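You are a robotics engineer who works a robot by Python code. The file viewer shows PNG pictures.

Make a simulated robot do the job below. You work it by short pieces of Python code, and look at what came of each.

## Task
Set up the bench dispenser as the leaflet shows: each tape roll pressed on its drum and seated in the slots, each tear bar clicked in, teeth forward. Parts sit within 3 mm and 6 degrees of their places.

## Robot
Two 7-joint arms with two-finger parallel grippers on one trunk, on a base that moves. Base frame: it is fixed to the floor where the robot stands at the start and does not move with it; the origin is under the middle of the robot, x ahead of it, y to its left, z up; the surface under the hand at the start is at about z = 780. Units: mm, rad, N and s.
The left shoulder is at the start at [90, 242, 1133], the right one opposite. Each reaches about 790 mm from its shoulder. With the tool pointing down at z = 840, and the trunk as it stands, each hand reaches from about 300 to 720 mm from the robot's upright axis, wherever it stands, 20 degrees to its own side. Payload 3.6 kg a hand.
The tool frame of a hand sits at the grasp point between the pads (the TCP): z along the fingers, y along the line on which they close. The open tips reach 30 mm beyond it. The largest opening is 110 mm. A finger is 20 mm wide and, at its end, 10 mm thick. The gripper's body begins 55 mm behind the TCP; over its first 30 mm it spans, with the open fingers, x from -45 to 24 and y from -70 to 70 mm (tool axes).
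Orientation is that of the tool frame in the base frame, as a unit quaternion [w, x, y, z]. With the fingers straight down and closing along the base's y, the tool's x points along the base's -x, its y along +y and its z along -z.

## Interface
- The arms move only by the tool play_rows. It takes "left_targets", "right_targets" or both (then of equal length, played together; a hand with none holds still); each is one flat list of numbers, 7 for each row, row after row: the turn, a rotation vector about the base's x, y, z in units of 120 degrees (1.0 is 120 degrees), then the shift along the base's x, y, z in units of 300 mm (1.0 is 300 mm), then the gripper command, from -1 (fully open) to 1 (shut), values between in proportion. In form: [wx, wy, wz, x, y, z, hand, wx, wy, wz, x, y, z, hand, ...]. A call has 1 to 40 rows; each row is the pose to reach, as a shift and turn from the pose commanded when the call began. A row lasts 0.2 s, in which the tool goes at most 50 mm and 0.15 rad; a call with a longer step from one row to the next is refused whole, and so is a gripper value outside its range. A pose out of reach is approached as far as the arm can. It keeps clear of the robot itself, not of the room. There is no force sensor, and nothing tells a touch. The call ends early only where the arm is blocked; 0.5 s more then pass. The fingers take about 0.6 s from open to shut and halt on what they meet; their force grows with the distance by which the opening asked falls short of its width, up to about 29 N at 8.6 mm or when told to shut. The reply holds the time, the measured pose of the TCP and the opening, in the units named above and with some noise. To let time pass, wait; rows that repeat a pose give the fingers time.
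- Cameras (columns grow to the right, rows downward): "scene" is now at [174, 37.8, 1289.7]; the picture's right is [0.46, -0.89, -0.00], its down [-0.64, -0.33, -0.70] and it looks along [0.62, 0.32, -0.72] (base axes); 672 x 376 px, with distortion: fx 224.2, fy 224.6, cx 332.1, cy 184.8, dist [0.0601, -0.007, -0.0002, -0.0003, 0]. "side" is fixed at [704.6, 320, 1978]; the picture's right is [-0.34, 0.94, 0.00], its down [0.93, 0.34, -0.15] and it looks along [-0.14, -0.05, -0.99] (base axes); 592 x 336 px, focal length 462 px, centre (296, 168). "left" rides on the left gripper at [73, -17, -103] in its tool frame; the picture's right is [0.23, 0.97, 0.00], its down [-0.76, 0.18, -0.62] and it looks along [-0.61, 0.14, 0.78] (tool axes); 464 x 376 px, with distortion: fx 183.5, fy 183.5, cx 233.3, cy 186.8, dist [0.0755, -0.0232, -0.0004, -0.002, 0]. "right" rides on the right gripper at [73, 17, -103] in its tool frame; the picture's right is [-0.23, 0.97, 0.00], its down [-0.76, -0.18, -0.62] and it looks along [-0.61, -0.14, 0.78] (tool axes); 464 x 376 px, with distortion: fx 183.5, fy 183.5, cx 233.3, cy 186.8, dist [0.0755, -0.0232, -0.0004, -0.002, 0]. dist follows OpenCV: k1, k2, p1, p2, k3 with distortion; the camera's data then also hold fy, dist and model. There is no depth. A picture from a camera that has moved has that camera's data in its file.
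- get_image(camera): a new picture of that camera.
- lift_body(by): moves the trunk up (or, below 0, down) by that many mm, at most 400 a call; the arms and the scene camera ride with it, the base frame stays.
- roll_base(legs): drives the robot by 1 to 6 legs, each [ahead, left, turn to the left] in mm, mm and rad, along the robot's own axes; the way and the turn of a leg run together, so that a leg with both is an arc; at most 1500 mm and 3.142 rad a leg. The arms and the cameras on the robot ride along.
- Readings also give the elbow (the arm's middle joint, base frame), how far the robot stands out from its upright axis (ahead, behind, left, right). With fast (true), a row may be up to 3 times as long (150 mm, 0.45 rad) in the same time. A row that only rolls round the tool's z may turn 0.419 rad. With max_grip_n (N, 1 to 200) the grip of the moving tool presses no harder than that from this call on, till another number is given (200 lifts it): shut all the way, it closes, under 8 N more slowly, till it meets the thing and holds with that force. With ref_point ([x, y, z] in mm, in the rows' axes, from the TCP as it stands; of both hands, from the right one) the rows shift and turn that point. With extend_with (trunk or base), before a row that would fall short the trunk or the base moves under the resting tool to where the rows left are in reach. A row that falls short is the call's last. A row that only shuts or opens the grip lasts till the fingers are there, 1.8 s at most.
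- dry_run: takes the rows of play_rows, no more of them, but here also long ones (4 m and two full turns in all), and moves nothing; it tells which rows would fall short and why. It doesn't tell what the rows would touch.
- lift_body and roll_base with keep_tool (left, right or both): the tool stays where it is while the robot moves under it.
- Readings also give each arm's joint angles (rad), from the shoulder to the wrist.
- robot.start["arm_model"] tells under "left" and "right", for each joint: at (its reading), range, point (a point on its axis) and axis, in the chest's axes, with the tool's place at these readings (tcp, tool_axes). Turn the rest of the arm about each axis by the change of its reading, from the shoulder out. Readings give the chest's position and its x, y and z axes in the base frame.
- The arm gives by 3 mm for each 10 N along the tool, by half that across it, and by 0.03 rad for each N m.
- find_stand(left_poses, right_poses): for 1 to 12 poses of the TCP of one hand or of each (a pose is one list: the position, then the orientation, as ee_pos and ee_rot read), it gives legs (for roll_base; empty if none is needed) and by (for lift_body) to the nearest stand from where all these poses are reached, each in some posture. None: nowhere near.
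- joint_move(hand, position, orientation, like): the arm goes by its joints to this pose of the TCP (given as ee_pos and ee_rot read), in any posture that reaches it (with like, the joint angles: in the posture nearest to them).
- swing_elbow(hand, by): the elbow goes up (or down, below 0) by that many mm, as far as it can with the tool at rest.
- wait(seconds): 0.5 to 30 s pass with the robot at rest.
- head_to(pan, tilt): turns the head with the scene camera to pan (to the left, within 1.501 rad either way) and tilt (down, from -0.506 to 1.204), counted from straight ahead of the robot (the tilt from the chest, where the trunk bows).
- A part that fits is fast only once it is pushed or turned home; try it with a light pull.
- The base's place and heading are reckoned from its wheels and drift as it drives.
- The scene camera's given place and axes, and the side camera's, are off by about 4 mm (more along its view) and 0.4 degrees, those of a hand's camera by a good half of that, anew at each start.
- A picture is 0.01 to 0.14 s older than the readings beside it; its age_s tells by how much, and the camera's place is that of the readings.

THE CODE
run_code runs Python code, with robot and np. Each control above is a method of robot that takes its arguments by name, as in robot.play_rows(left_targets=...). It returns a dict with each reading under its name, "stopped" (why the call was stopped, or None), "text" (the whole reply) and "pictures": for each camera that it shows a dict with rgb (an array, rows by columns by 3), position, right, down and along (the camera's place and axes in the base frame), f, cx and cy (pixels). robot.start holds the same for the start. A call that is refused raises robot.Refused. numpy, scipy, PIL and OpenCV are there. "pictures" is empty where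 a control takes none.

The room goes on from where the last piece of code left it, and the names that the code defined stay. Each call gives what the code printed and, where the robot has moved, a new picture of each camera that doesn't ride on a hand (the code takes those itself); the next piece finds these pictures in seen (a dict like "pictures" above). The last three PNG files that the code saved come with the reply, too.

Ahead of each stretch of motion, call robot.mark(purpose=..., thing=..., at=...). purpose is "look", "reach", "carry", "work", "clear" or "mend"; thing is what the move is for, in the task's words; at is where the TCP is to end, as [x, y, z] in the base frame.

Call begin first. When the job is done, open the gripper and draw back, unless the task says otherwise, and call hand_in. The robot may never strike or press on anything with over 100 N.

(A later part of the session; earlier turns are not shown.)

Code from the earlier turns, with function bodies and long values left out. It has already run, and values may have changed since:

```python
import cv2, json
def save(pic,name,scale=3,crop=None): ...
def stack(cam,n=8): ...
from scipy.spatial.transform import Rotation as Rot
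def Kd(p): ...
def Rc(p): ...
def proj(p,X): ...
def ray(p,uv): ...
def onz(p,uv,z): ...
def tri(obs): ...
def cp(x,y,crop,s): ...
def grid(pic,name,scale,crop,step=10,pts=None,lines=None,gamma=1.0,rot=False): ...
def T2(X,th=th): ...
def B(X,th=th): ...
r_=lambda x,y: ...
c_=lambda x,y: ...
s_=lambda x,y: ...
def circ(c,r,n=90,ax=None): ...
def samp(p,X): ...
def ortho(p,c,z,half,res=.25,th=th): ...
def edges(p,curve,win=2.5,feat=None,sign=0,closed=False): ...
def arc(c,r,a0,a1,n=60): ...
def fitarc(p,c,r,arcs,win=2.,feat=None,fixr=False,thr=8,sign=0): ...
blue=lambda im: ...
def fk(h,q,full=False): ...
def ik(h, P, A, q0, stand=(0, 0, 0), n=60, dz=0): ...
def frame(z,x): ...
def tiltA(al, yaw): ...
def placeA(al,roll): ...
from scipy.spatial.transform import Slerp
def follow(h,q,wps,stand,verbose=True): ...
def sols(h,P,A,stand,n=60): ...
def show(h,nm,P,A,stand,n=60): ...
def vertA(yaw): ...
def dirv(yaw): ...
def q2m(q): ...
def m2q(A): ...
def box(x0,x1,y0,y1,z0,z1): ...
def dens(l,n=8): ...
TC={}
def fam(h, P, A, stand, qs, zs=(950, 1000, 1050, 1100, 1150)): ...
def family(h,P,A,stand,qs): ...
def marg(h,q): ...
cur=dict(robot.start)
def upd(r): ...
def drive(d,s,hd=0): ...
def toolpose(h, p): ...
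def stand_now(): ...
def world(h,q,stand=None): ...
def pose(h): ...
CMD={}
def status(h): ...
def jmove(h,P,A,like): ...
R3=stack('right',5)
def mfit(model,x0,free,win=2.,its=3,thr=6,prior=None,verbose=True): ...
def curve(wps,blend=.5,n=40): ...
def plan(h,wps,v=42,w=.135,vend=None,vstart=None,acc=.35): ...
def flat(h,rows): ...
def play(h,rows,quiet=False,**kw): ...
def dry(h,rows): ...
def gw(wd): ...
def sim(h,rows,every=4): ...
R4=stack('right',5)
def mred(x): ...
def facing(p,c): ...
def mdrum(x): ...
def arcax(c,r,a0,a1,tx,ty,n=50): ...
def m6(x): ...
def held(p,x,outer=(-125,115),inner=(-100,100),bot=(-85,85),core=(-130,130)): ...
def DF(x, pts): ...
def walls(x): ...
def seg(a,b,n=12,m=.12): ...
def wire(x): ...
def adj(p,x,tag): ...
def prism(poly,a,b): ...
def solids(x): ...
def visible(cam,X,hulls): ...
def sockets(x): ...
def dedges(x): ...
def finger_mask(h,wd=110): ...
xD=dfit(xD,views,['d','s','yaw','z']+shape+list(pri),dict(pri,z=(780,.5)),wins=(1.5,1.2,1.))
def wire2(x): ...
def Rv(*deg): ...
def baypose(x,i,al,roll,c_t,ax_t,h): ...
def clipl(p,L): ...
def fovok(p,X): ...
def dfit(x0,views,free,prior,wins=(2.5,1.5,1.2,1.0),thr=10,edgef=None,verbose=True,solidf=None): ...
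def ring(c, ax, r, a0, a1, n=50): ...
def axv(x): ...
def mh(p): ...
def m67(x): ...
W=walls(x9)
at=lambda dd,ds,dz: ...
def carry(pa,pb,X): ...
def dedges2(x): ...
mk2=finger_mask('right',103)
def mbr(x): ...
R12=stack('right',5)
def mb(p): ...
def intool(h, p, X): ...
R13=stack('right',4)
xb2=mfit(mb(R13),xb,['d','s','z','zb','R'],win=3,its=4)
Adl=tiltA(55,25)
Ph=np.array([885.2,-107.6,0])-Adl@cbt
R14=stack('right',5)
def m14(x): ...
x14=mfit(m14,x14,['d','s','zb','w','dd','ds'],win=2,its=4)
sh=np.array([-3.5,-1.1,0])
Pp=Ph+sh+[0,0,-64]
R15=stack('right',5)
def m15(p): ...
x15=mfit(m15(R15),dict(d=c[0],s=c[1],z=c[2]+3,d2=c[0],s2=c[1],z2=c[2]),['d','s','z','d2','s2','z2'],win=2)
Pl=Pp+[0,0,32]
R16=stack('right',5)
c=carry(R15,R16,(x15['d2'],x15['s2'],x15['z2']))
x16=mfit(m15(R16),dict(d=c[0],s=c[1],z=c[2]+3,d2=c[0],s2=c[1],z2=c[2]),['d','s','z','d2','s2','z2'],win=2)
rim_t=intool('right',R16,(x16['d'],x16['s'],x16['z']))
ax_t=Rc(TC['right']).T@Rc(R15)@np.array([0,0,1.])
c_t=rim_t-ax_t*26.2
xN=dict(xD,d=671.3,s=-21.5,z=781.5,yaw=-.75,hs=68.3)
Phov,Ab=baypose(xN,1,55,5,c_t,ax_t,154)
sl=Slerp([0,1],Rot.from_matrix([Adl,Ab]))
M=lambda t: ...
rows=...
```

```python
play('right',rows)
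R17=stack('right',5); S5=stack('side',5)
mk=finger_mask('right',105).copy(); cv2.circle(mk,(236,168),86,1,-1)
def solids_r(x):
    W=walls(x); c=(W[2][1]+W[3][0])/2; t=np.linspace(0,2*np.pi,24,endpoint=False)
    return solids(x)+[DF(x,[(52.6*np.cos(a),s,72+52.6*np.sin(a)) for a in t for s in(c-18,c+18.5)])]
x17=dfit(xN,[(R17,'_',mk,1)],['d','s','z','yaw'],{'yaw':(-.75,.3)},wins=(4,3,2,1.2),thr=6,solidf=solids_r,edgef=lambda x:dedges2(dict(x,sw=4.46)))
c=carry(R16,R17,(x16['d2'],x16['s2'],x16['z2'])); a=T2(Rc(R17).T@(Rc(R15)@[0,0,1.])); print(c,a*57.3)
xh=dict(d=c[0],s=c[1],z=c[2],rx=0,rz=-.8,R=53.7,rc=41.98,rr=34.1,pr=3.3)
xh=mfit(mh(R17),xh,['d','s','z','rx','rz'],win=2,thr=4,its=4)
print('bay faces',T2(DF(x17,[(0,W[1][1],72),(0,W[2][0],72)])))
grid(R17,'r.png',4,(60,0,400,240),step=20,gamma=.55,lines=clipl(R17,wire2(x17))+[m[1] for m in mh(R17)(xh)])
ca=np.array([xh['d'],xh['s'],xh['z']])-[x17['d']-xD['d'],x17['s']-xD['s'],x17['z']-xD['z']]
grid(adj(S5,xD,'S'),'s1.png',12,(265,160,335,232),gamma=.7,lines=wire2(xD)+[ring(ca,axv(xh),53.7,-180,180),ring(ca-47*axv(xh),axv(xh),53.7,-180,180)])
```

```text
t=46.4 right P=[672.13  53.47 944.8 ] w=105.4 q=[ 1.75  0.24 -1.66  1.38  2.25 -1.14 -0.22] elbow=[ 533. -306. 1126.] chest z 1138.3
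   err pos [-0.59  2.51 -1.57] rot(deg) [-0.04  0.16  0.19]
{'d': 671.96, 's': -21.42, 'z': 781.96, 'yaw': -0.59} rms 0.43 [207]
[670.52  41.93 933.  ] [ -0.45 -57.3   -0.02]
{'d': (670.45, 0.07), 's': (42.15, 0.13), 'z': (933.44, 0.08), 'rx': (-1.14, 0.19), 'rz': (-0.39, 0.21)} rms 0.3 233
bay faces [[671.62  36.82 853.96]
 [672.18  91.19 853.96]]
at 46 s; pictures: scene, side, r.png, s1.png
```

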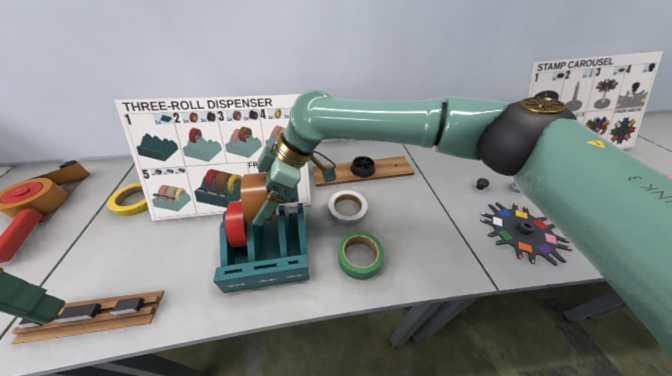

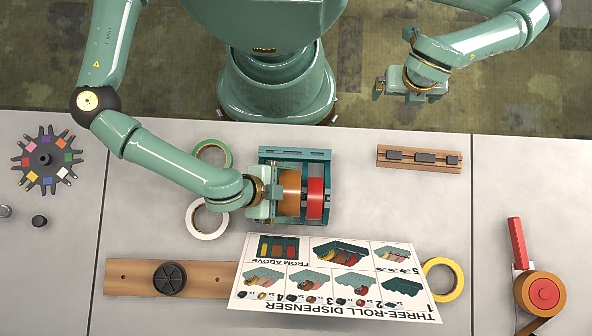

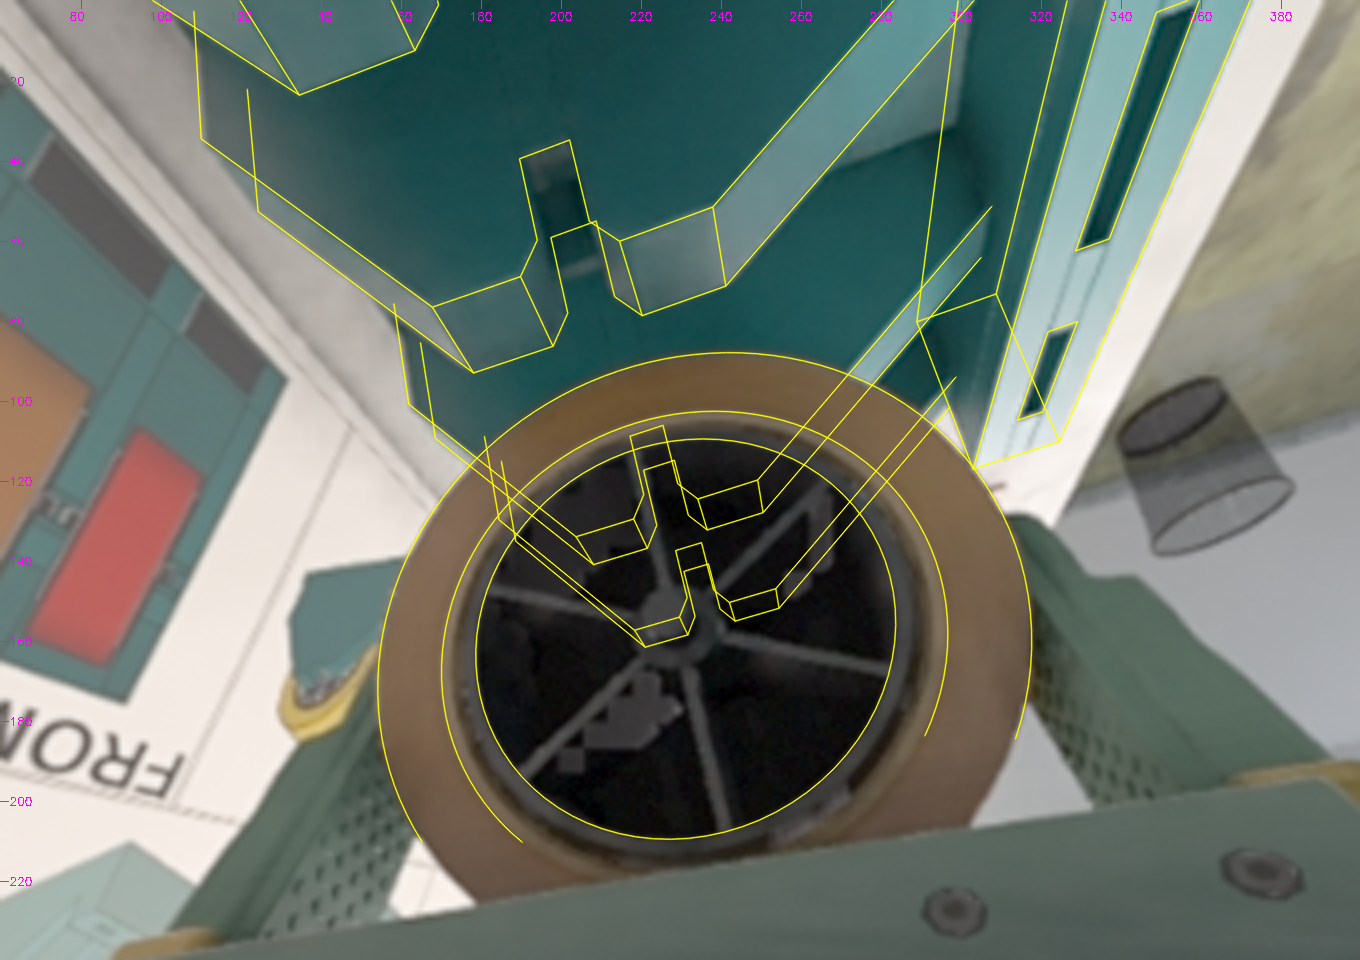

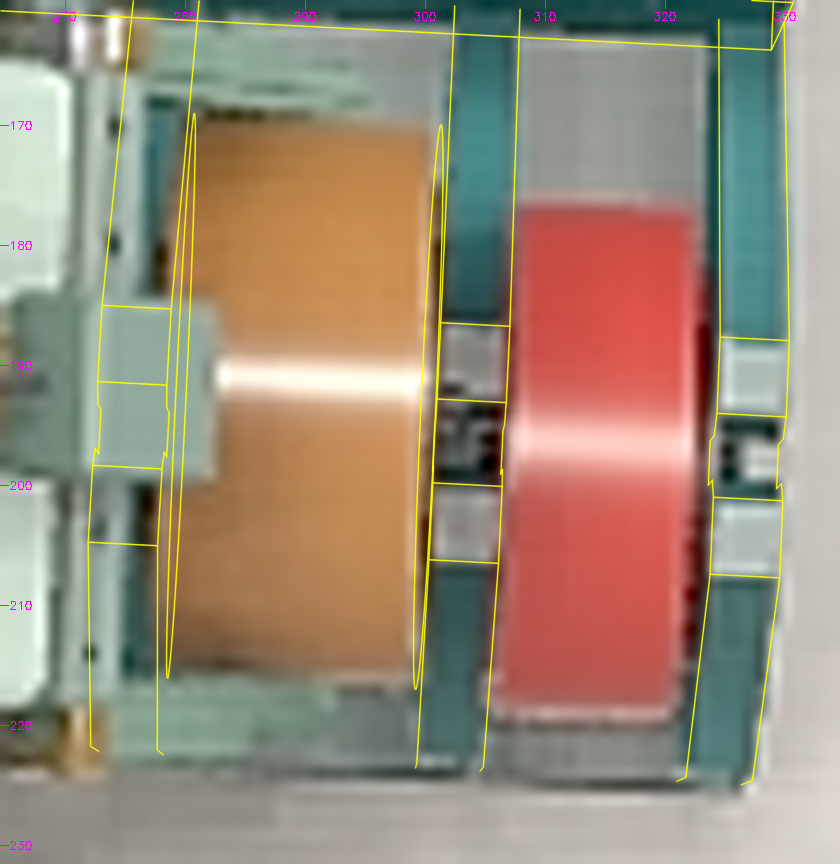

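```python
cen0=Phov+Ab@c_t
Ab2=Rv(1.0,0,-.2)@Ab
at=lambda dd,ds,dz:(cen0+[dd,ds,dz]-Ab2@c_t,Ab2,1)
rows=[at(1.2,-1.6,-2),at(1.2,-2.2,-6),at(1.2,-2.2,-11),at(1.2,-2.2,-16),at(1.2,-2.2,-20),at(1.2,-1.4,-22),at(1.2,-1,-24),at(1.2,-1,-27),at(1.2,-1,-30)]
play('right',rows)
R18=stack('right',4); c18=carry(R17,R18,(xh['d'],xh['s'],xh['z']))
x18=dfit(x17,[(R18,'_',mk,1)],['d','s','z','yaw'],{'yaw':(-.7,.3)},wins=(3,2,1.2),thr=6,solidf=solids_r,edgef=lambda x:dedges2(dict(x,sw=4.46)))
wf=T2(DF(x18,[(0,W[1][1],0)]))[0]; print('rel to wall face',c18-wf)
grid(R18,'r.png',4,(60,0,400,240),step=20,gamma=.55,lines=clipl(R18,wire2(x18)+[ring(c18,T2(Rc(R18).T@Rc(R17)@B(axv(xh))),53.7,-180,180)]))
```

```text
t=48.4 right P=[672.86  50.83 919.3 ] w=105.4 q=[ 1.71  0.25 -1.68  1.38  2.22 -1.07 -0.27] elbow=[ 534. -307. 1112.] chest z 1136.3
   err pos [-1.01  1.06  3.15] rot(deg) [ 0.04 -0.21 -0.16]
{'d': 670.43, 's': -20.47, 'z': 781.42, 'yaw': -0.73} rms 0.37 [184]
rel to wall face [  0.73   3.39 126.54]
at 48 s; pictures: scene, side, r.png
```

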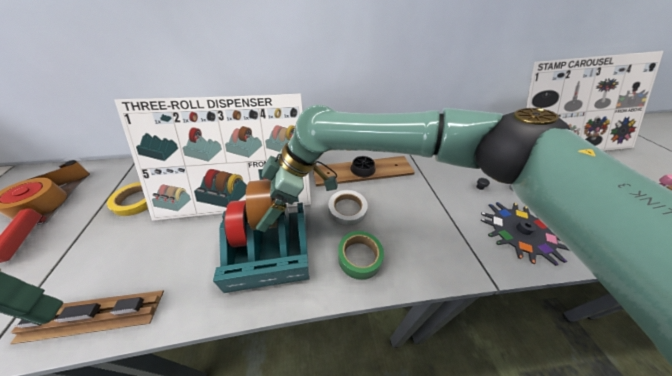

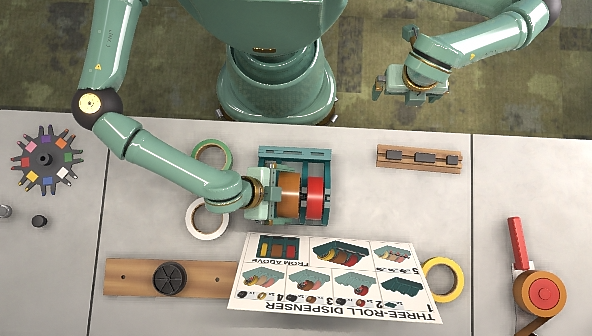

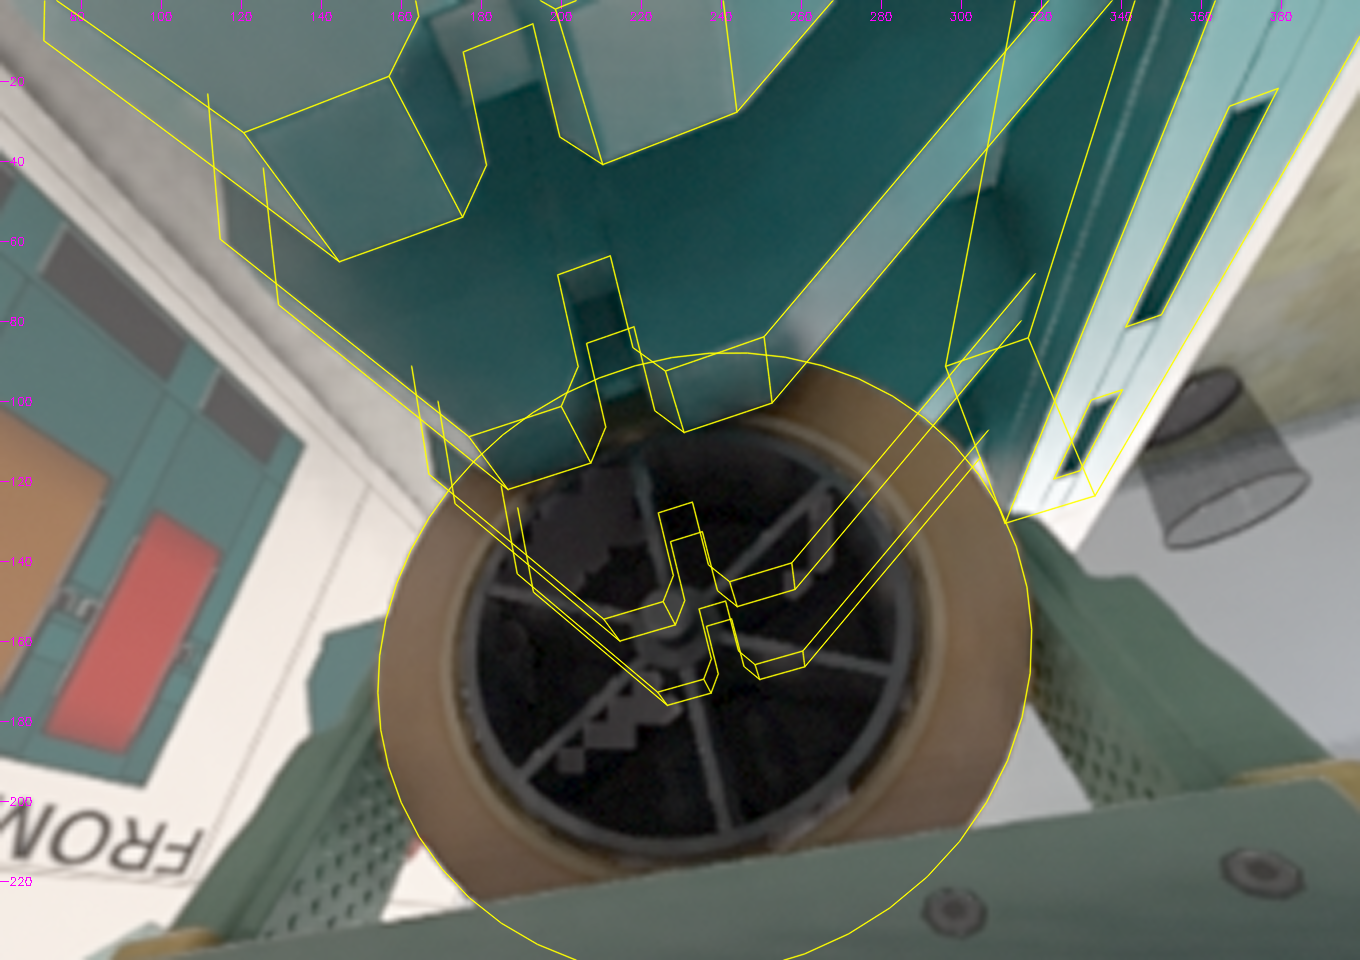

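```python
robot.mark(purpose='mend',thing='brown tape roll: drum rim caught on the wall top',at=B(at(1,.3,-33)[0]).tolist())
rows=[at(1.0,-.6,-24.5),at(1.0,.4,-23),at(1.0,.5,-24),at(1.0,.4,-27),at(1.0,.3,-30),at(1.0,.2,-33)]
play('right',rows)
R19=stack('right',4); c19=carry(R17,R19,(xh['d'],xh['s'],xh['z']))
x19=dfit(x17,[(R19,'_',mk,1)],['d','s','z','yaw'],{'yaw':(-.7,.3)},wins=(3,2,1.2),thr=6,solidf=solids_r,edgef=lambda x:dedges2(dict(x,sw=4.46)))
wf=T2(DF(x19,[(0,W[1][1],0)]))[0]; print('rel to wall face',c19-wf)
grid(R19,'r.png',4,(60,0,400,240),step=20,gamma=.55,lines=clipl(R19,wire2(x19)+[ring(c19,T2(Rc(R19).T@Rc(R17)@B(axv(xh))),53.7,-180,180)]))
```

```text
t=49.8 right P=[673.68  49.41 914.1 ] w=105.4 q=[ 1.69  0.24 -1.68  1.37  2.21 -1.07 -0.27] elbow=[ 537. -305. 1108.] chest z 1136.2
   err pos [ 0.01 -1.56  0.95] rot(deg) [-0.11 -0.01 -0.18]
{'d': 670.33, 's': -20.82, 'z': 782.79, 'yaw': -0.7} rms 0.41 [171]
rel to wall face [  1.33   4.03 119.31]
at 50 s; pictures: scene, side, r.png
```

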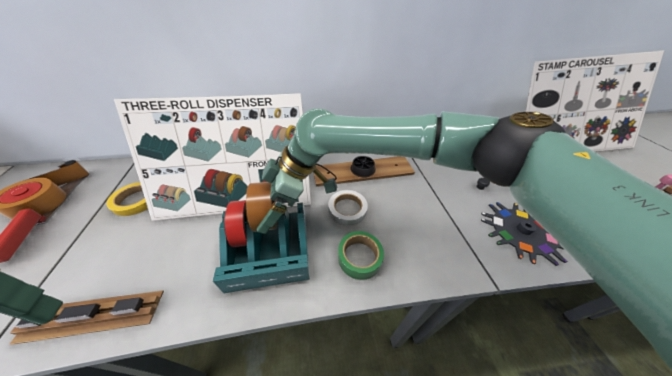

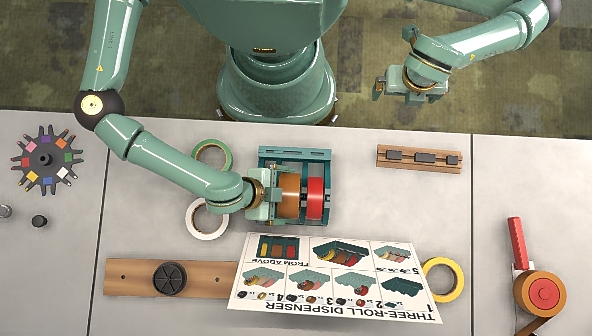

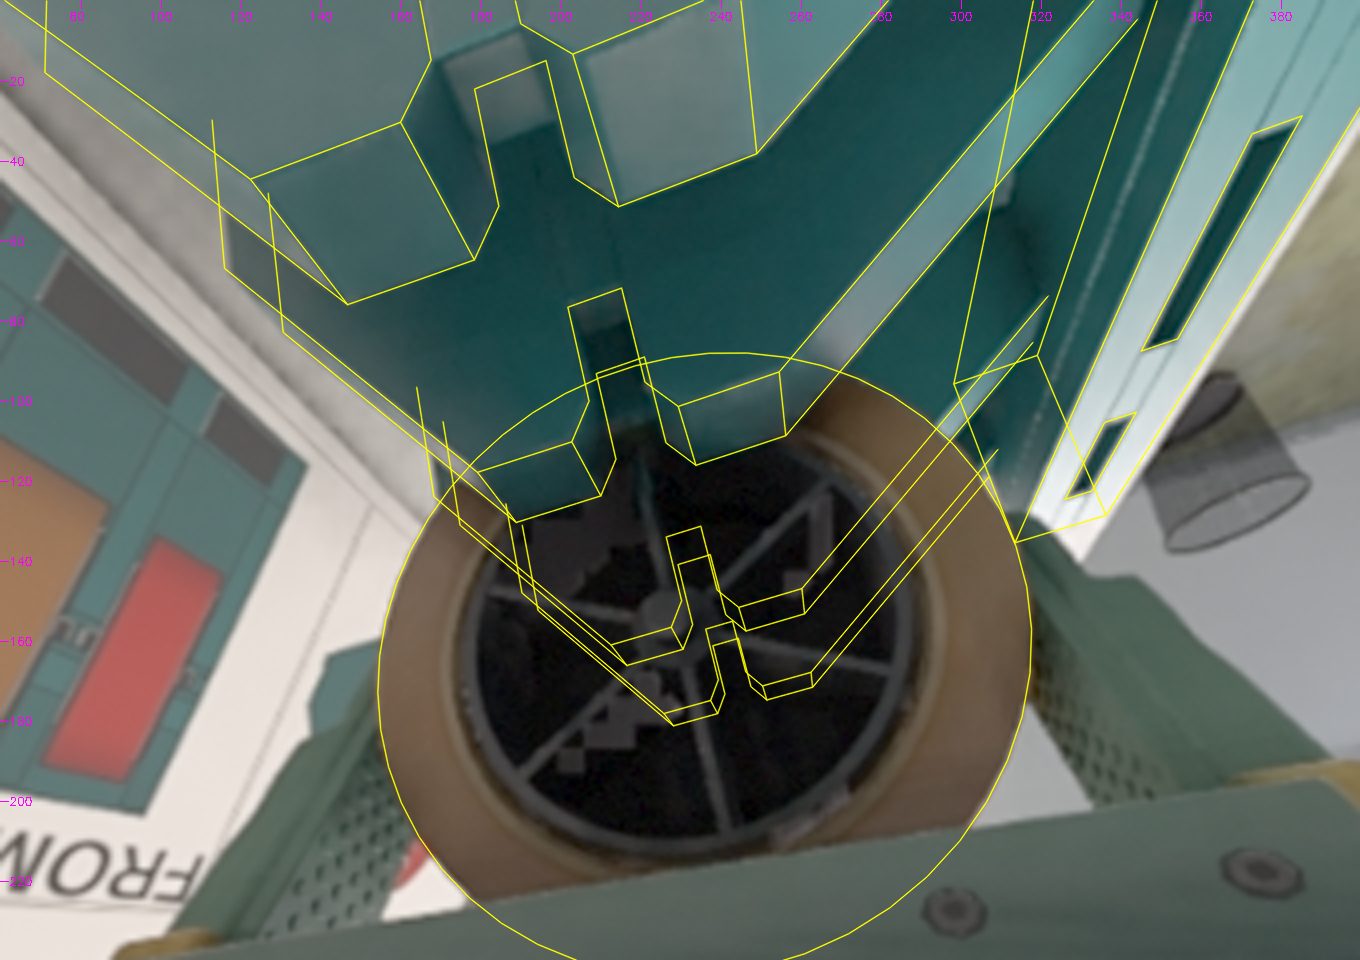

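```python
rows=plan('right',[at(.3,0,-40),at(.3,0,-33-49.5)],v=9,vend=(4,8))
robot.mark(purpose='carry',thing='brown tape roll seated in the middle slots',at=B(rows[-1][0]).tolist())
play('right',rows)
R20=stack('right',4); c20=carry(R17,R20,(xh['d'],xh['s'],xh['z']))
x20=dfit(x19,[(R20,'_',mk2,1)],['d','s','z','yaw'],{'yaw':(-.7,.3)},wins=(4,3,2,1.2),thr=6,solidf=solids_r,edgef=lambda x:dedges2(dict(x,sw=4.46)))
wf=T2(DF(x20,[(0,W[1][1],0)]))[0]; print('rel to wall face',c20-wf)
a20=T2(Rc(R20).T@Rc(R17)@B(axv(xh)))
grid(R20,'r.png',4,(60,0,400,240),step=20,gamma=.55,lines=clipl(R20,wire2(x20)+[ring(c20,a20,53.7,-180,180),ring(c20+3.3*a20,a20,34.1,-180,180)]))
```

```text
t=51.8 right P=[672.19  51.67 865.  ] w=105.4 q=[ 1.61  0.23 -1.71  1.32  2.15 -1.   -0.35] elbow=[ 533. -302. 1078.] chest z 1137.5
   err pos [-0.78  0.9   1.35] rot(deg) [-0.02 -0.17  0.02]
{'d': 672.39, 's': -20.83, 'z': 782.71, 'yaw': -0.74} rms 0.52 [176]
rel to wall face [ 0.52  3.84 71.84]
at 52 s; pictures: scene, side, r.png
```

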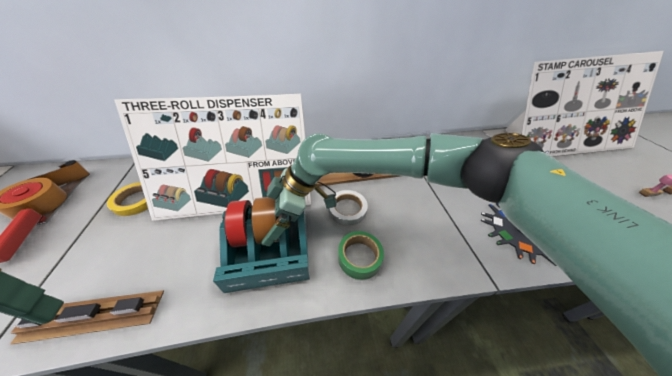

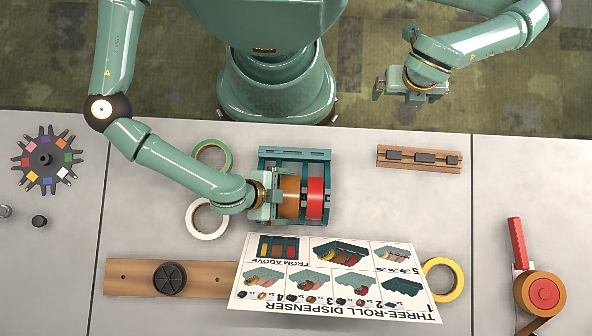

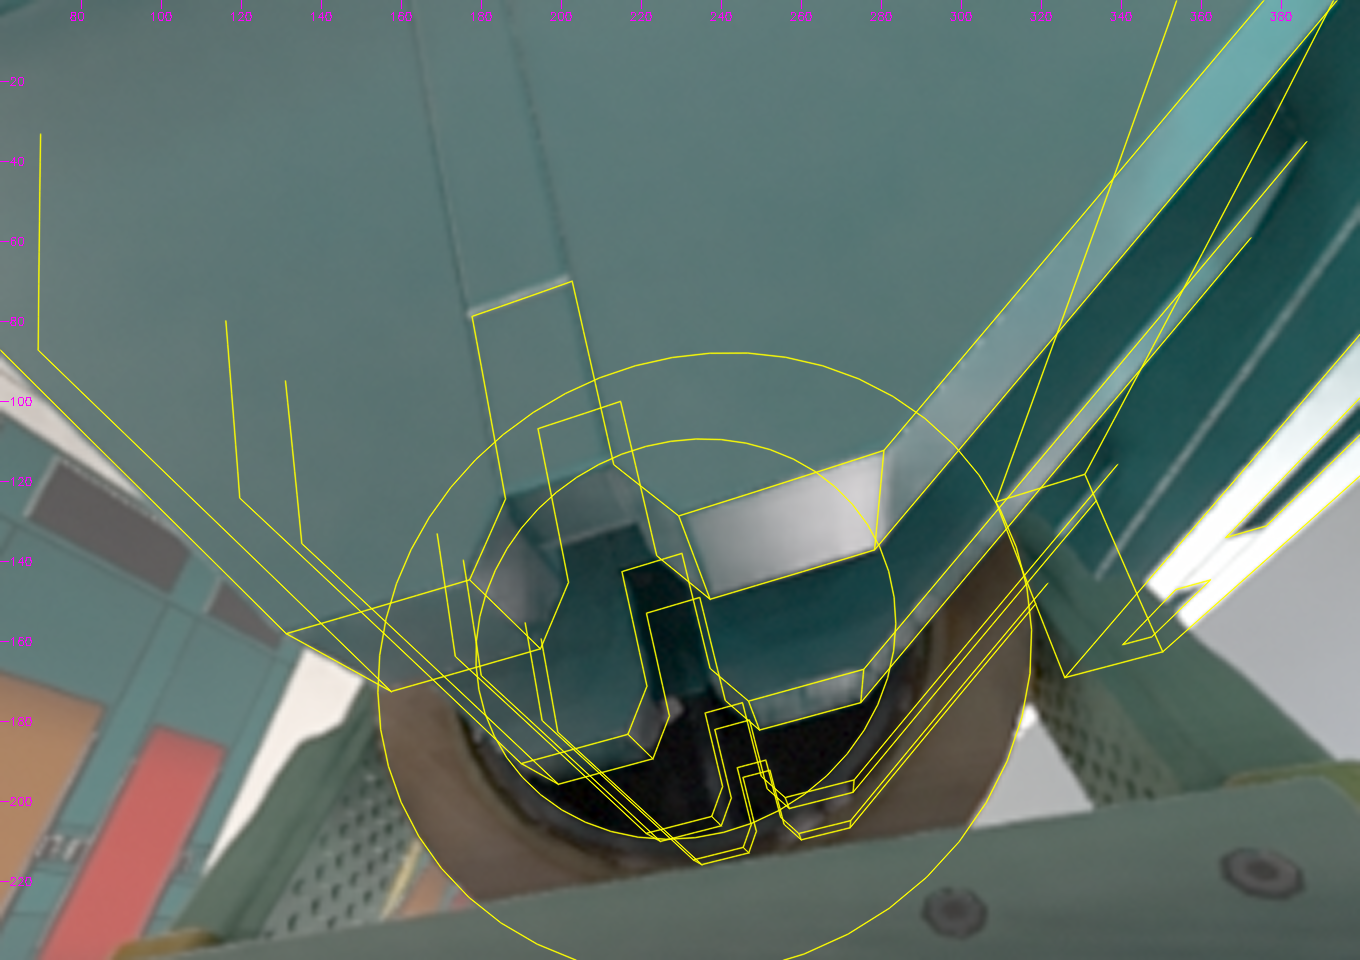

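```python
SB=(235,-222,0)
def rep(h,nm,P,A,stand,seeds,zs=(950,1000,1050,1100)):
    print('--',nm)
    for qs in seeds:
        f=family(h,P,A,stand,qs)
        for z in zs:
            if f:
                b=min(f,key=lambda o:abs(o[1][2]-z))
                if abs(b[1][2]-z)<25: print('   ',b[0],b[1].round())
AH=frame((0,1,0),(0,0,1))
for SC in [(130,50,0),(140,-10,0),(130,130,0)]:
    rep('right',f'bayR {SC}',(671,-12,877),AH,SC,[[1.2,.3,-1.5,1.5,2.6,-1.2,1.3],[1.2,.3,-1.5,1.5,-1.3,1.2,-1.3]])
rep('right','drumM',np.array([884,-226,825])+25*dirv(-150),vertA(-150),SB,[[1.6,-.1,-1.7,.6,2.1,-1.6,.6],[1.6,-.1,-1.7,.6,-2.3,1.6,-2.6]])
rep('right','drumM',np.array([884,-226,825])+25*dirv(-120),vertA(-120),SB,[[1.6,-.1,-1.7,.6,2.1,-1.6,.6],[1.6,-.1,-1.7,.6,-2.3,1.6,-2.6]])
```

```text
-- bayR (130, 50, 0)
    [ 0.91  0.53 -0.94  1.27  2.84 -1.21  1.76] [ 417. -331.  932.]
    [ 1.    0.58 -1.13  1.27 -0.76  1.14 -2.13] [ 428. -341.  951.]
    [ 1.22  0.62 -1.52  1.27 -0.34  1.08 -2.35] [ 453. -352.  994.]
    [ 1.52  0.57 -2.06  1.27  0.17  1.16 -2.7 ] [ 486. -339. 1052.]
    [ 1.72  0.42 -2.49  1.27  0.53  1.36 -2.98] [ 512. -304. 1096.]
-- bayR (140, -10, 0)
    [ 0.96  0.46 -1.08  1.31  2.83 -1.01  1.67] [ 442. -370.  933.]
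    [ 1.05  0.5  -1.24  1.31 -0.65  0.96 -2.11] [ 453. -378.  951.]
    [ 1.26  0.53 -1.6   1.31 -0.21  0.92 -2.36] [ 479. -384.  993.]
    [ 1.53  0.46 -2.08  1.31  0.34  1.02 -2.74] [ 511. -368. 1052.]
    [ 1.7   0.34 -2.42  1.31  0.64  1.2  -2.98] [ 530. -338. 1090.]
-- bayR (130, 130, 0)
    [ 0.94  0.69 -1.    1.22 -0.86  1.38 -2.2 ] [ 407. -292.  955.]
    [ 1.17  0.75 -1.44  1.22 -0.48  1.31 -2.39] [ 429. -305.  998.]
    [ 1.5   0.71 -2.03  1.22 -0.01  1.35 -2.69] [ 462. -297. 1053.]
    [ 1.72  0.56 -2.52  1.22  0.35  1.53 -2.98] [ 493. -264. 1097.]
-- drumM
    [ 1.27 -0.36 -0.18  0.54  0.67 -2.03  0.55] [ 596. -351. 1021.]
    [ 1.47 -0.15 -1.26  0.54  1.68 -1.8   0.69] [ 620. -392. 1051.]
    [ 1.71 -0.18 -2.19  0.54  2.5  -1.45  0.54] [ 627. -385. 1099.]
-- drumM
    [ 1.44 -0.2  -1.04  0.43  1.48 -1.82  0.08] [ 616. -379. 1051.]
    [ 1.73 -0.25 -2.5   0.43  2.84 -1.42 -0.12] [ 623. -370. 1099.]
at 52 s; pictures: none, as the robot has not moved
```

```python
SA=(225,-10,0); SB=(225,-120,np.radians(-20))
rep('right','drumM',np.array([884,-226,825])+25*dirv(105),vertA(105),SA,[[1.6,0,-1.7,.7,-2.2,1.6,-2.4]])
rep('right','bayR',(671,-12,877),AH,SA,[[1.2,.3,-1.5,1.5,-.3,1.0,-2.3]])
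rep('left','yellow',np.array([859,451,812])+25*dirv(135),vertA(135),SA,[[1.4,.2,-1.2,.7,1.8,-1.8,.6]])
rep('left','drumM',np.array([884,-226,825])+25*dirv(150),vertA(150),SB,[[1.4,.2,-1.2,.7,1.8,-1.8,.6]])
for P in[(560,130,880),(560,11,880),(553,485,830),(553,330,830)]: rep('left',f'bar {P}',P,vertA(180),SA,[[1.4,1.3,-1.2,2.2,2.2,-1.8,1.2]])
Pc,Ac=CMD['right']; Pret=Pc-55*Ac[:,2]+[0,-25,45]
q1,e,el=ik('right',Pret,Ac,cur['right_joint angles'],stand_now()); print(Pret,q1,e)
Ppark=np.array([620,-300,1000.]); Apark=vertA(105)
f=family('right',Ppark,Apark,stand_now(),[1.8,.8,-1.6,2.,-2.2,1.7,-2.]); 
for z in(1100,1150,1200):
    b=min(f,key=lambda o:abs(o[1][2]-z)); print(b[0],b[1].round())
qg=min(f,key=lambda o:abs(o[1][2]-1170))[0]
for t in np.linspace(0,1,11):
    p,a,pts=world('right',q1+(qg-q1)*t); print(round(t,1),p.round(),'z',a[:,2],'x',a[:,0],'cam',(p+a@[73,17,-103]).round(),pts[3].round())
```

```text
-- drumM
    [ 1.35  0.23 -0.97  0.79 -2.84  1.96 -2.05] [ 605. -300. 1022.]
    [ 1.46  0.28 -1.3   0.79 -2.47  1.8  -1.91] [ 612. -312. 1048.]
    [ 1.71  0.26 -1.98  0.79 -1.73  1.46 -1.76] [ 623. -308. 1104.]
-- bayR
    [ 0.95  0.67 -1.3   1.7  -0.56  0.69 -2.08] [ 500. -425.  947.]
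    [ 1.24  0.69 -1.7   1.7   0.02  0.67 -2.52] [ 538. -428.  999.]
    [ 1.54  0.6  -2.13  1.7   0.53  0.81 -2.97] [ 577. -409. 1056.]
-- yellow
    [ 1.23  0.36  0.25  0.58  0.64 -2.02 -0.55] [ 579.  347. 1008.]
    [ 1.42  0.68 -1.21  0.58  1.83 -1.7  -0.39] [ 564.  405. 1054.]
    [ 1.71  0.65 -2.22  0.58  2.54 -1.38 -0.56] [ 578.  400. 1099.]
-- drumM
    [ 1.1  -0.18 -0.08  0.92  0.81 -2.33  0.86] [616. -68. 967.]
    [ 1.25  0.12 -0.81  0.92  1.47 -2.12  1.08] [662.  -5. 995.]
    [ 1.5   0.24 -1.44  0.92  1.86 -1.76  1.05] [ 690.   16. 1054.]
    [ 1.7   0.22 -1.91  0.92  2.16 -1.48  0.94] [ 697.    8. 1101.]
-- bar (560, 130, 880)
    [ 0.96  0.61 -1.    2.41  2.37 -2.8   2.73] [514. 389. 950.]
    [ 1.17  0.69 -1.22  2.41  2.11 -2.37  2.47] [535. 409. 997.]
    [ 1.38  0.73 -1.43  2.41  2.   -2.1   2.35] [ 550.  418. 1042.]
    [ 1.61  0.74 -1.67  2.41  1.92 -1.84  2.26] [ 563.  419. 1092.]
-- bar (560, 11, 880)
    [ 1.09  0.22 -1.2   2.16  2.35 -2.84  2.97] [565. 273. 948.]
    [ 1.27  0.28 -1.36  2.16  2.11 -2.4   2.69] [590. 288. 992.]
    [ 1.46  0.3  -1.53  2.16  2.01 -2.09  2.55] [ 609.  295. 1042.]
    [ 1.68  0.29 -1.72  2.16  1.96 -1.78  2.44] [ 622.  292. 1102.]
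-- bar (553, 485, 830)
    [ 2.56  1.92 -2.55  2.03  1.82 -1.8   0.81] [ 269.  529. 1051.]
    [ 2.09  1.78 -2.23  2.03  1.81 -1.55  0.76] [ 281.  540. 1103.]
-- bar (553, 330, 830)
    [ 0.05  0.96 -0.03  2.37  1.89 -2.37  1.57] [319. 486. 952.]
    [ 0.09  1.17 -0.17  2.37  1.79 -2.05  1.48] [ 332.  516. 1005.]
    [ 0.26  1.34 -0.42  2.37  1.72 -1.81  1.44] [ 348.  531. 1052.]
    [ 1.12  1.47 -1.36  2.37  1.67 -1.57  1.41] [ 369.  538. 1101.]
[676.39  -6.65 952.95] [ 1.76  0.41 -1.65  1.49  2.31 -1.16 -0.29] 6.664572599760937e-06
[ 1.54  0.94 -1.08  1.89 -2.54  2.43 -1.87] [ 427. -496. 1099.]
[ 1.81  0.99 -1.44  1.89 -2.23  2.13 -1.67] [ 419. -504. 1145.]
[ 2.13  0.98 -1.85  1.89 -1.96  1.85 -1.55] [ 412. -501. 1196.]
0.0 [676.  -7. 953.] z [-0.06  0.59 -0.81] x [-0.06 -0.81 -0.59] cam [ 661. -126.  995.] [ 524. -356. 1130.]
0.1 [746. -21. 979.] z [ 0.31  0.62 -0.72] x [ 0.2  -0.78 -0.59] cam [ 712. -141. 1004.] [ 518. -373. 1137.]
0.2 [ 791.  -32. 1033.] z [ 0.56  0.67 -0.49] x [ 0.5  -0.74 -0.44] cam [ 758. -155. 1038.] [ 510. -390. 1144.]
0.3 [ 797.  -35. 1095.] z [ 0.62  0.76 -0.21] x [ 0.75 -0.65 -0.13] cam [ 784. -162. 1091.] [ 502. -406. 1151.]
0.4 [ 768.  -33. 1141.] z [ 0.49  0.87 -0.02] x [ 0.84 -0.47  0.27] cam [ 782. -159. 1146.] [ 492. -422. 1157.]
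0.5 [ 717.  -33. 1154.] z [0.26 0.97 0.01] x [ 0.74 -0.2   0.64] cam [ 755. -150. 1187.] [ 481. -438. 1162.]
0.6 [ 664.  -47. 1132.] z [ 0.02  0.99 -0.16] x [0.49 0.13 0.86] cam [ 713. -141. 1202.] [ 469. -452. 1167.]
0.7 [ 627.  -83. 1086.] z [-0.13  0.89 -0.44] x [0.18 0.46 0.87] cam [ 670. -141. 1191.] [ 457. -466. 1171.]
0.8 [ 611. -142. 1038.] z [-0.16  0.66 -0.73] x [-0.08  0.73  0.68] cam [ 638. -155. 1162.] [ 443. -479. 1174.]
0.9 [ 613. -219. 1006.] z [-0.1   0.35 -0.93] x [-0.24  0.9   0.36] cam [ 622. -184. 1129.] [ 429. -492. 1177.]
1.0 [ 620. -300. 1000.] z [ 0.  0. -1.] x [-0.26  0.97 -0.  ] cam [ 618. -225. 1103.] [ 414. -503. 1178.]
at 52 s; pictures: none, as the robot has not moved
```

```python
robot.mark(purpose='clear',thing='brown tape roll',at=B(Ppark).tolist())
play('right',[(Pc+[0,0,1],Ac,-1.)])
Pret=np.array([640,-150,985.])
rows=plan('right',[(Pc-50*Ac[:,2]+[0,0,10],Ac,-1,20),(Pret,Ac,-1)],v=45,vstart=(15,20))
play('right',rows)
q1=np.array(cur['right_joint angles'])
for t in np.linspace(0,1,6):
    p,a,pts=world('right',q1+(qg-q1)*t); print(round(t,1),p.round(),'z',a[:,2],'cam',(p+a@[73,17,-103]).round())
jmove('right',Ppark,Apark,qg)
C6=stack('scene',4); S6=stack('side',4)
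def seated(x,i,w_,R):
    W=walls(x); s0=W[i][1]+3.7; t=np.linspace(0,2*np.pi,60)
    return [DF(x,np.c_[R*np.cos(t),0*t+s,71.9+R*np.sin(t)]) for s in(s0,s0+w_)]
grid(adj(C6,xD,'c2'),'c1.png',10,(200,185,320,300),gamma=.6,lines=seated(xD,2,36,52.6)+seated(xD,1,48,53.7))
grid(adj(S6,xD,'S'),'s1.png',12,(248,140,338,232),gamma=.7,lines=seated(xD,2,36,52.6)+seated(xD,1,48,53.7))
```

```text
t=52.5 right P=[672.3   52.37 864.6 ] w=109.6 q=[ 1.61  0.23 -1.71  1.33  2.15 -1.   -0.35] elbow=[ 533. -302. 1078.] chest z 1137.4
   err pos [-0.67  1.6  -0.05] rot(deg) [-0.26 -0.03 -0.02]
t=54.9 right P=[ 639.9  -150.01  985.2 ] w=109.6 q=[ 1.82  0.85 -1.62  1.78  2.43 -1.31 -0.36] elbow=[ 451. -473. 1143.] chest z 1137.4
   err pos [-0.1  -0.01  0.2 ] rot(deg) [-0.2  -0.12 -0.05]
0.0 [ 640. -151.  986.] z [-0.06  0.59 -0.81] cam [ 624. -270. 1028.]
0.2 [ 764. -161. 1050.] z [ 0.62  0.58 -0.53] cam [ 719. -279. 1062.]
0.4 [ 758. -130. 1160.] z [ 0.62  0.78 -0.  ] cam [ 752. -257. 1165.]
0.6 [ 658.  -98. 1152.] z [ 0.13  0.99 -0.1 ] cam [ 693. -200. 1219.]
0.8 [ 604. -160. 1047.] z [-0.12  0.7  -0.7 ] cam [ 627. -178. 1171.]
1.0 [ 620. -300. 1000.] z [ 0.  0. -1.] cam [ 618. -225. 1103.]
t=60.2 right P=[ 619.61 -300.94 1000.1 ] w=109.6 q=[ 2.05  1.   -1.74  1.89 -2.03  1.93 -1.58] elbow=[ 411. -502. 1181.] chest z 1134.8
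   err pos [-0.39 -0.94  0.1 ] rot(deg) [ 0.16 -0.   -0.24]
at 60 s; pictures: scene, side, c1.png, s1.png
```

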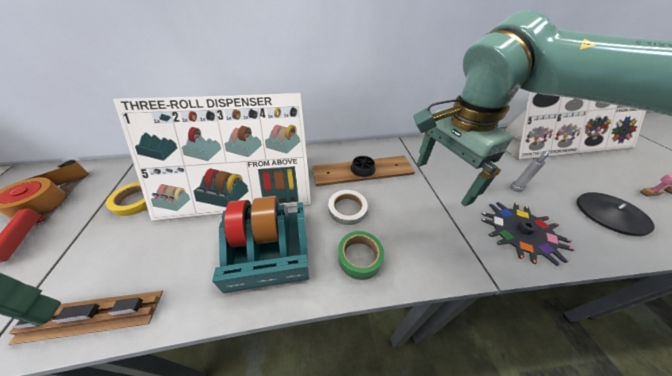

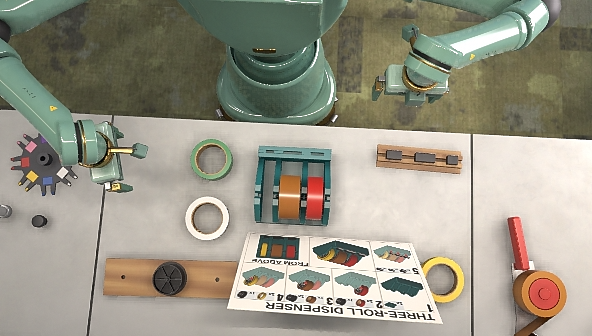

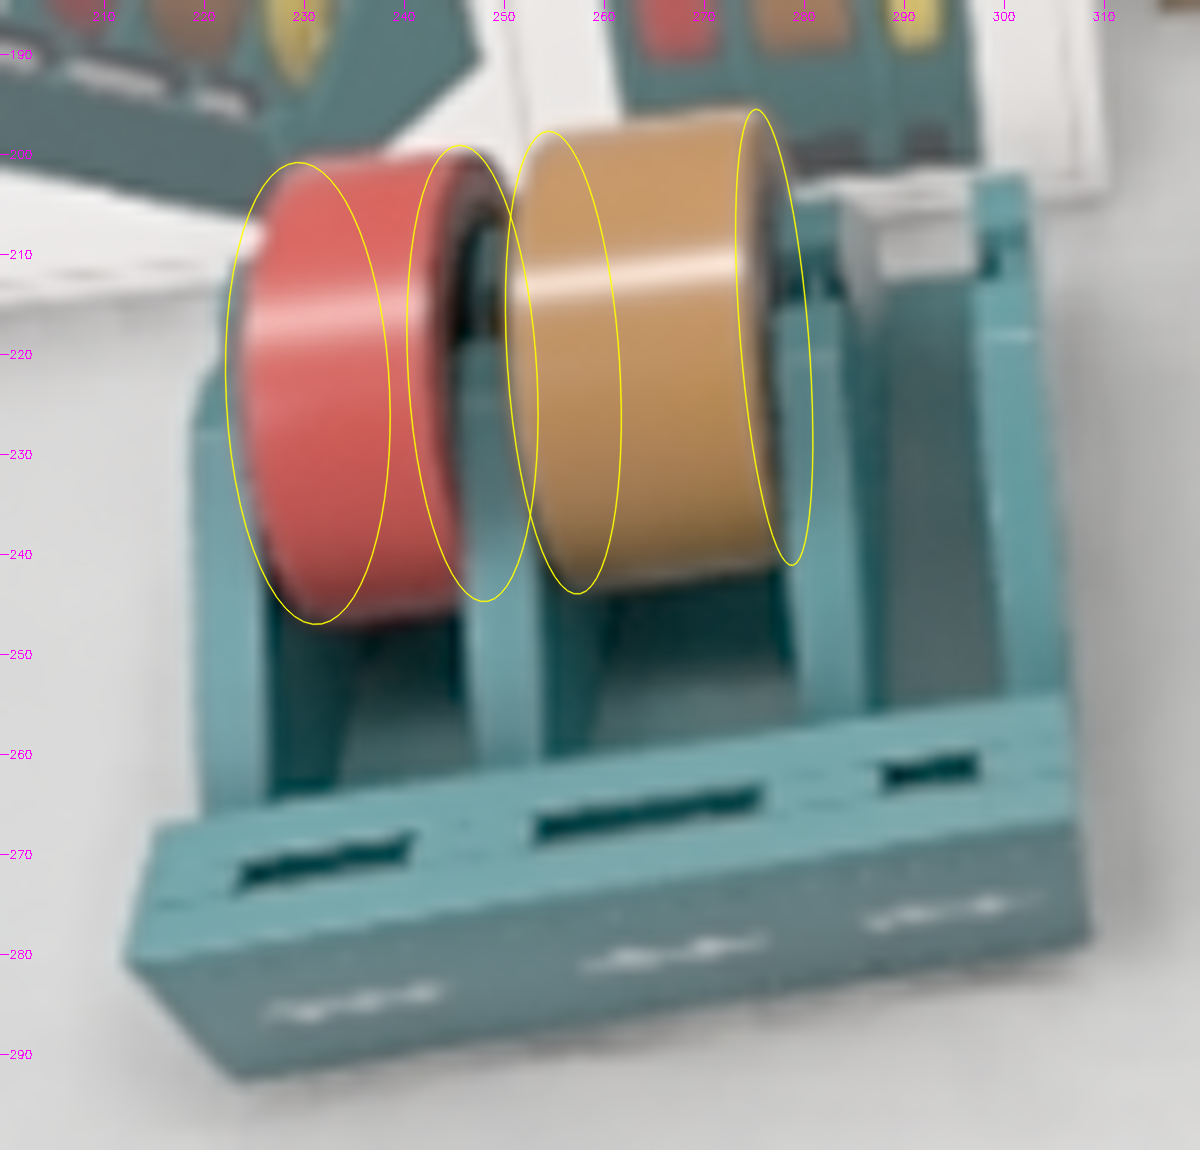

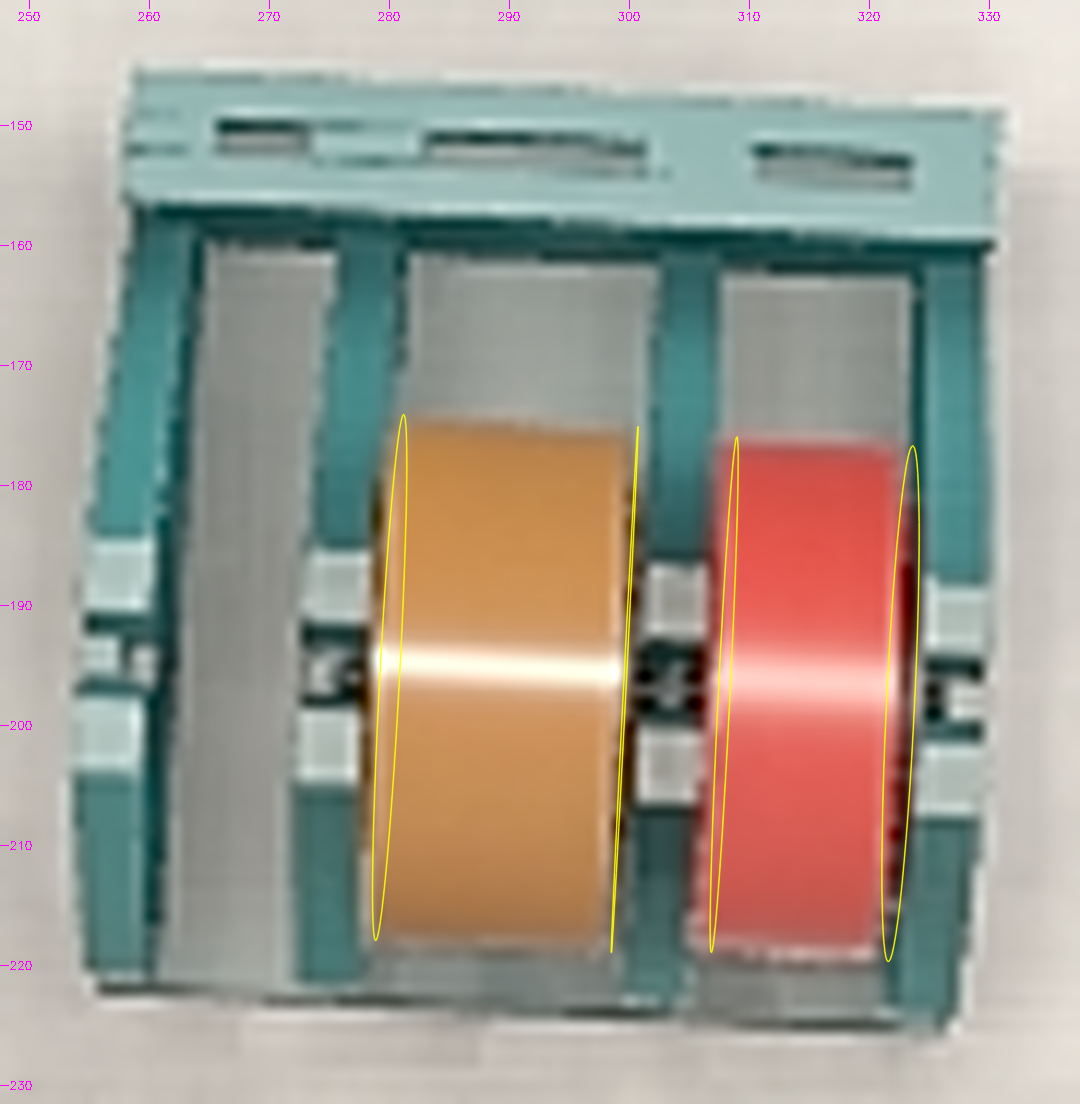

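```python
def mboard(x):
    a=np.radians(x['yaw']); u=np.array([-np.sin(a),np.cos(a),0]); P=lambda t,z,dd=0:B(np.array([x['d']+dd,x['s'],z])+t*u)
    M=[]
    for p,t0,t1 in((R3,10,330),(R4,10,90),(R4,150,300),(R12,10,330)):
        M+=[(p,seg(P(t0,x['zt']),P(t1,x['zt']),30,0)),(p,seg(P(t0,x['z0']),P(t1,x['z0']),30,0))]
    return M[:6]+M[7:]
X1=T2(onz(R4,cp(1472,375,(60,0),6),792.4)); print(X1, [T2(onz(R4,cp(1460,438,(60,0),6),z)) for z in(780,782,784)])
xB=mfit(mboard,dict(d=X1[0],s=X1[1],yaw=-.5,zt=792.4,z0=781),['d','yaw','zt','z0'],win=2,prior={'zt':(792.4,.3)})
grid(R4,'r.png',12,(205,55,315,110),gamma=.55,lines=[m[1] for m in mboard(xB) if m[0] is R4]+[arc((883.86,-345.45,792.4),41.6,90,270),arc((883.86,-345.45,794.4),41.6,90,270),arc((883.86,-345.45,794.4),37.8,90,270)])
grid(R4,'r2.png',12,(205,55,315,110),gamma=.55)
# lateral profile across the rolls in the overhead picture
Sa=adj(S6,xD,'S'); ss=np.arange(-5,190,.25)
import matplotlib; matplotlib.use('Agg'); import matplotlib.pyplot as plt
fig,ax=plt.subplots(2,1,figsize=(14,7))
for k,(dd,z) in enumerate([(-48,85),(15,121)]):
    pr=np.mean([samp(Sa,DF(xD,np.c_[0*ss+dd+o,ss,0*ss+z])) for o in(-3,-1,1,3)],0)
    for c,col in enumerate('rgb'): ax[k].plot(ss,pr[:,c],col)
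    for a,b in walls(xD): ax[k].axvspan(a,b,alpha=.2)
    ax[k].set_xticks(np.arange(0,190,10)); ax[k].grid()
plt.tight_layout(); plt.savefig('a.png')
```

```text
[ 838.27 -392.33  792.4 ] [array([ 839.78, -393.34,  780.  ]), array([ 837.99, -392.33,  782.  ]), array([ 836.19, -391.32,  784.  ])]
{'d': (838.1, 0.54), 'yaw': (-0.19, 0.06), 'zt': (792.58, 0.54), 'z0': (782.04, 0.55)} rms 0.35 201
Traceback (most recent call last):
  File "code53", line 14, in <module>
    import matplotlib; matplotlib.use('Agg'); import matplotlib.pyplot as plt
    ^^^^^^^^^^^^^^^^^
ModuleNotFoundError: No module named 'matplotlib'
at 60 s; pictures: r.png, r2.png
```

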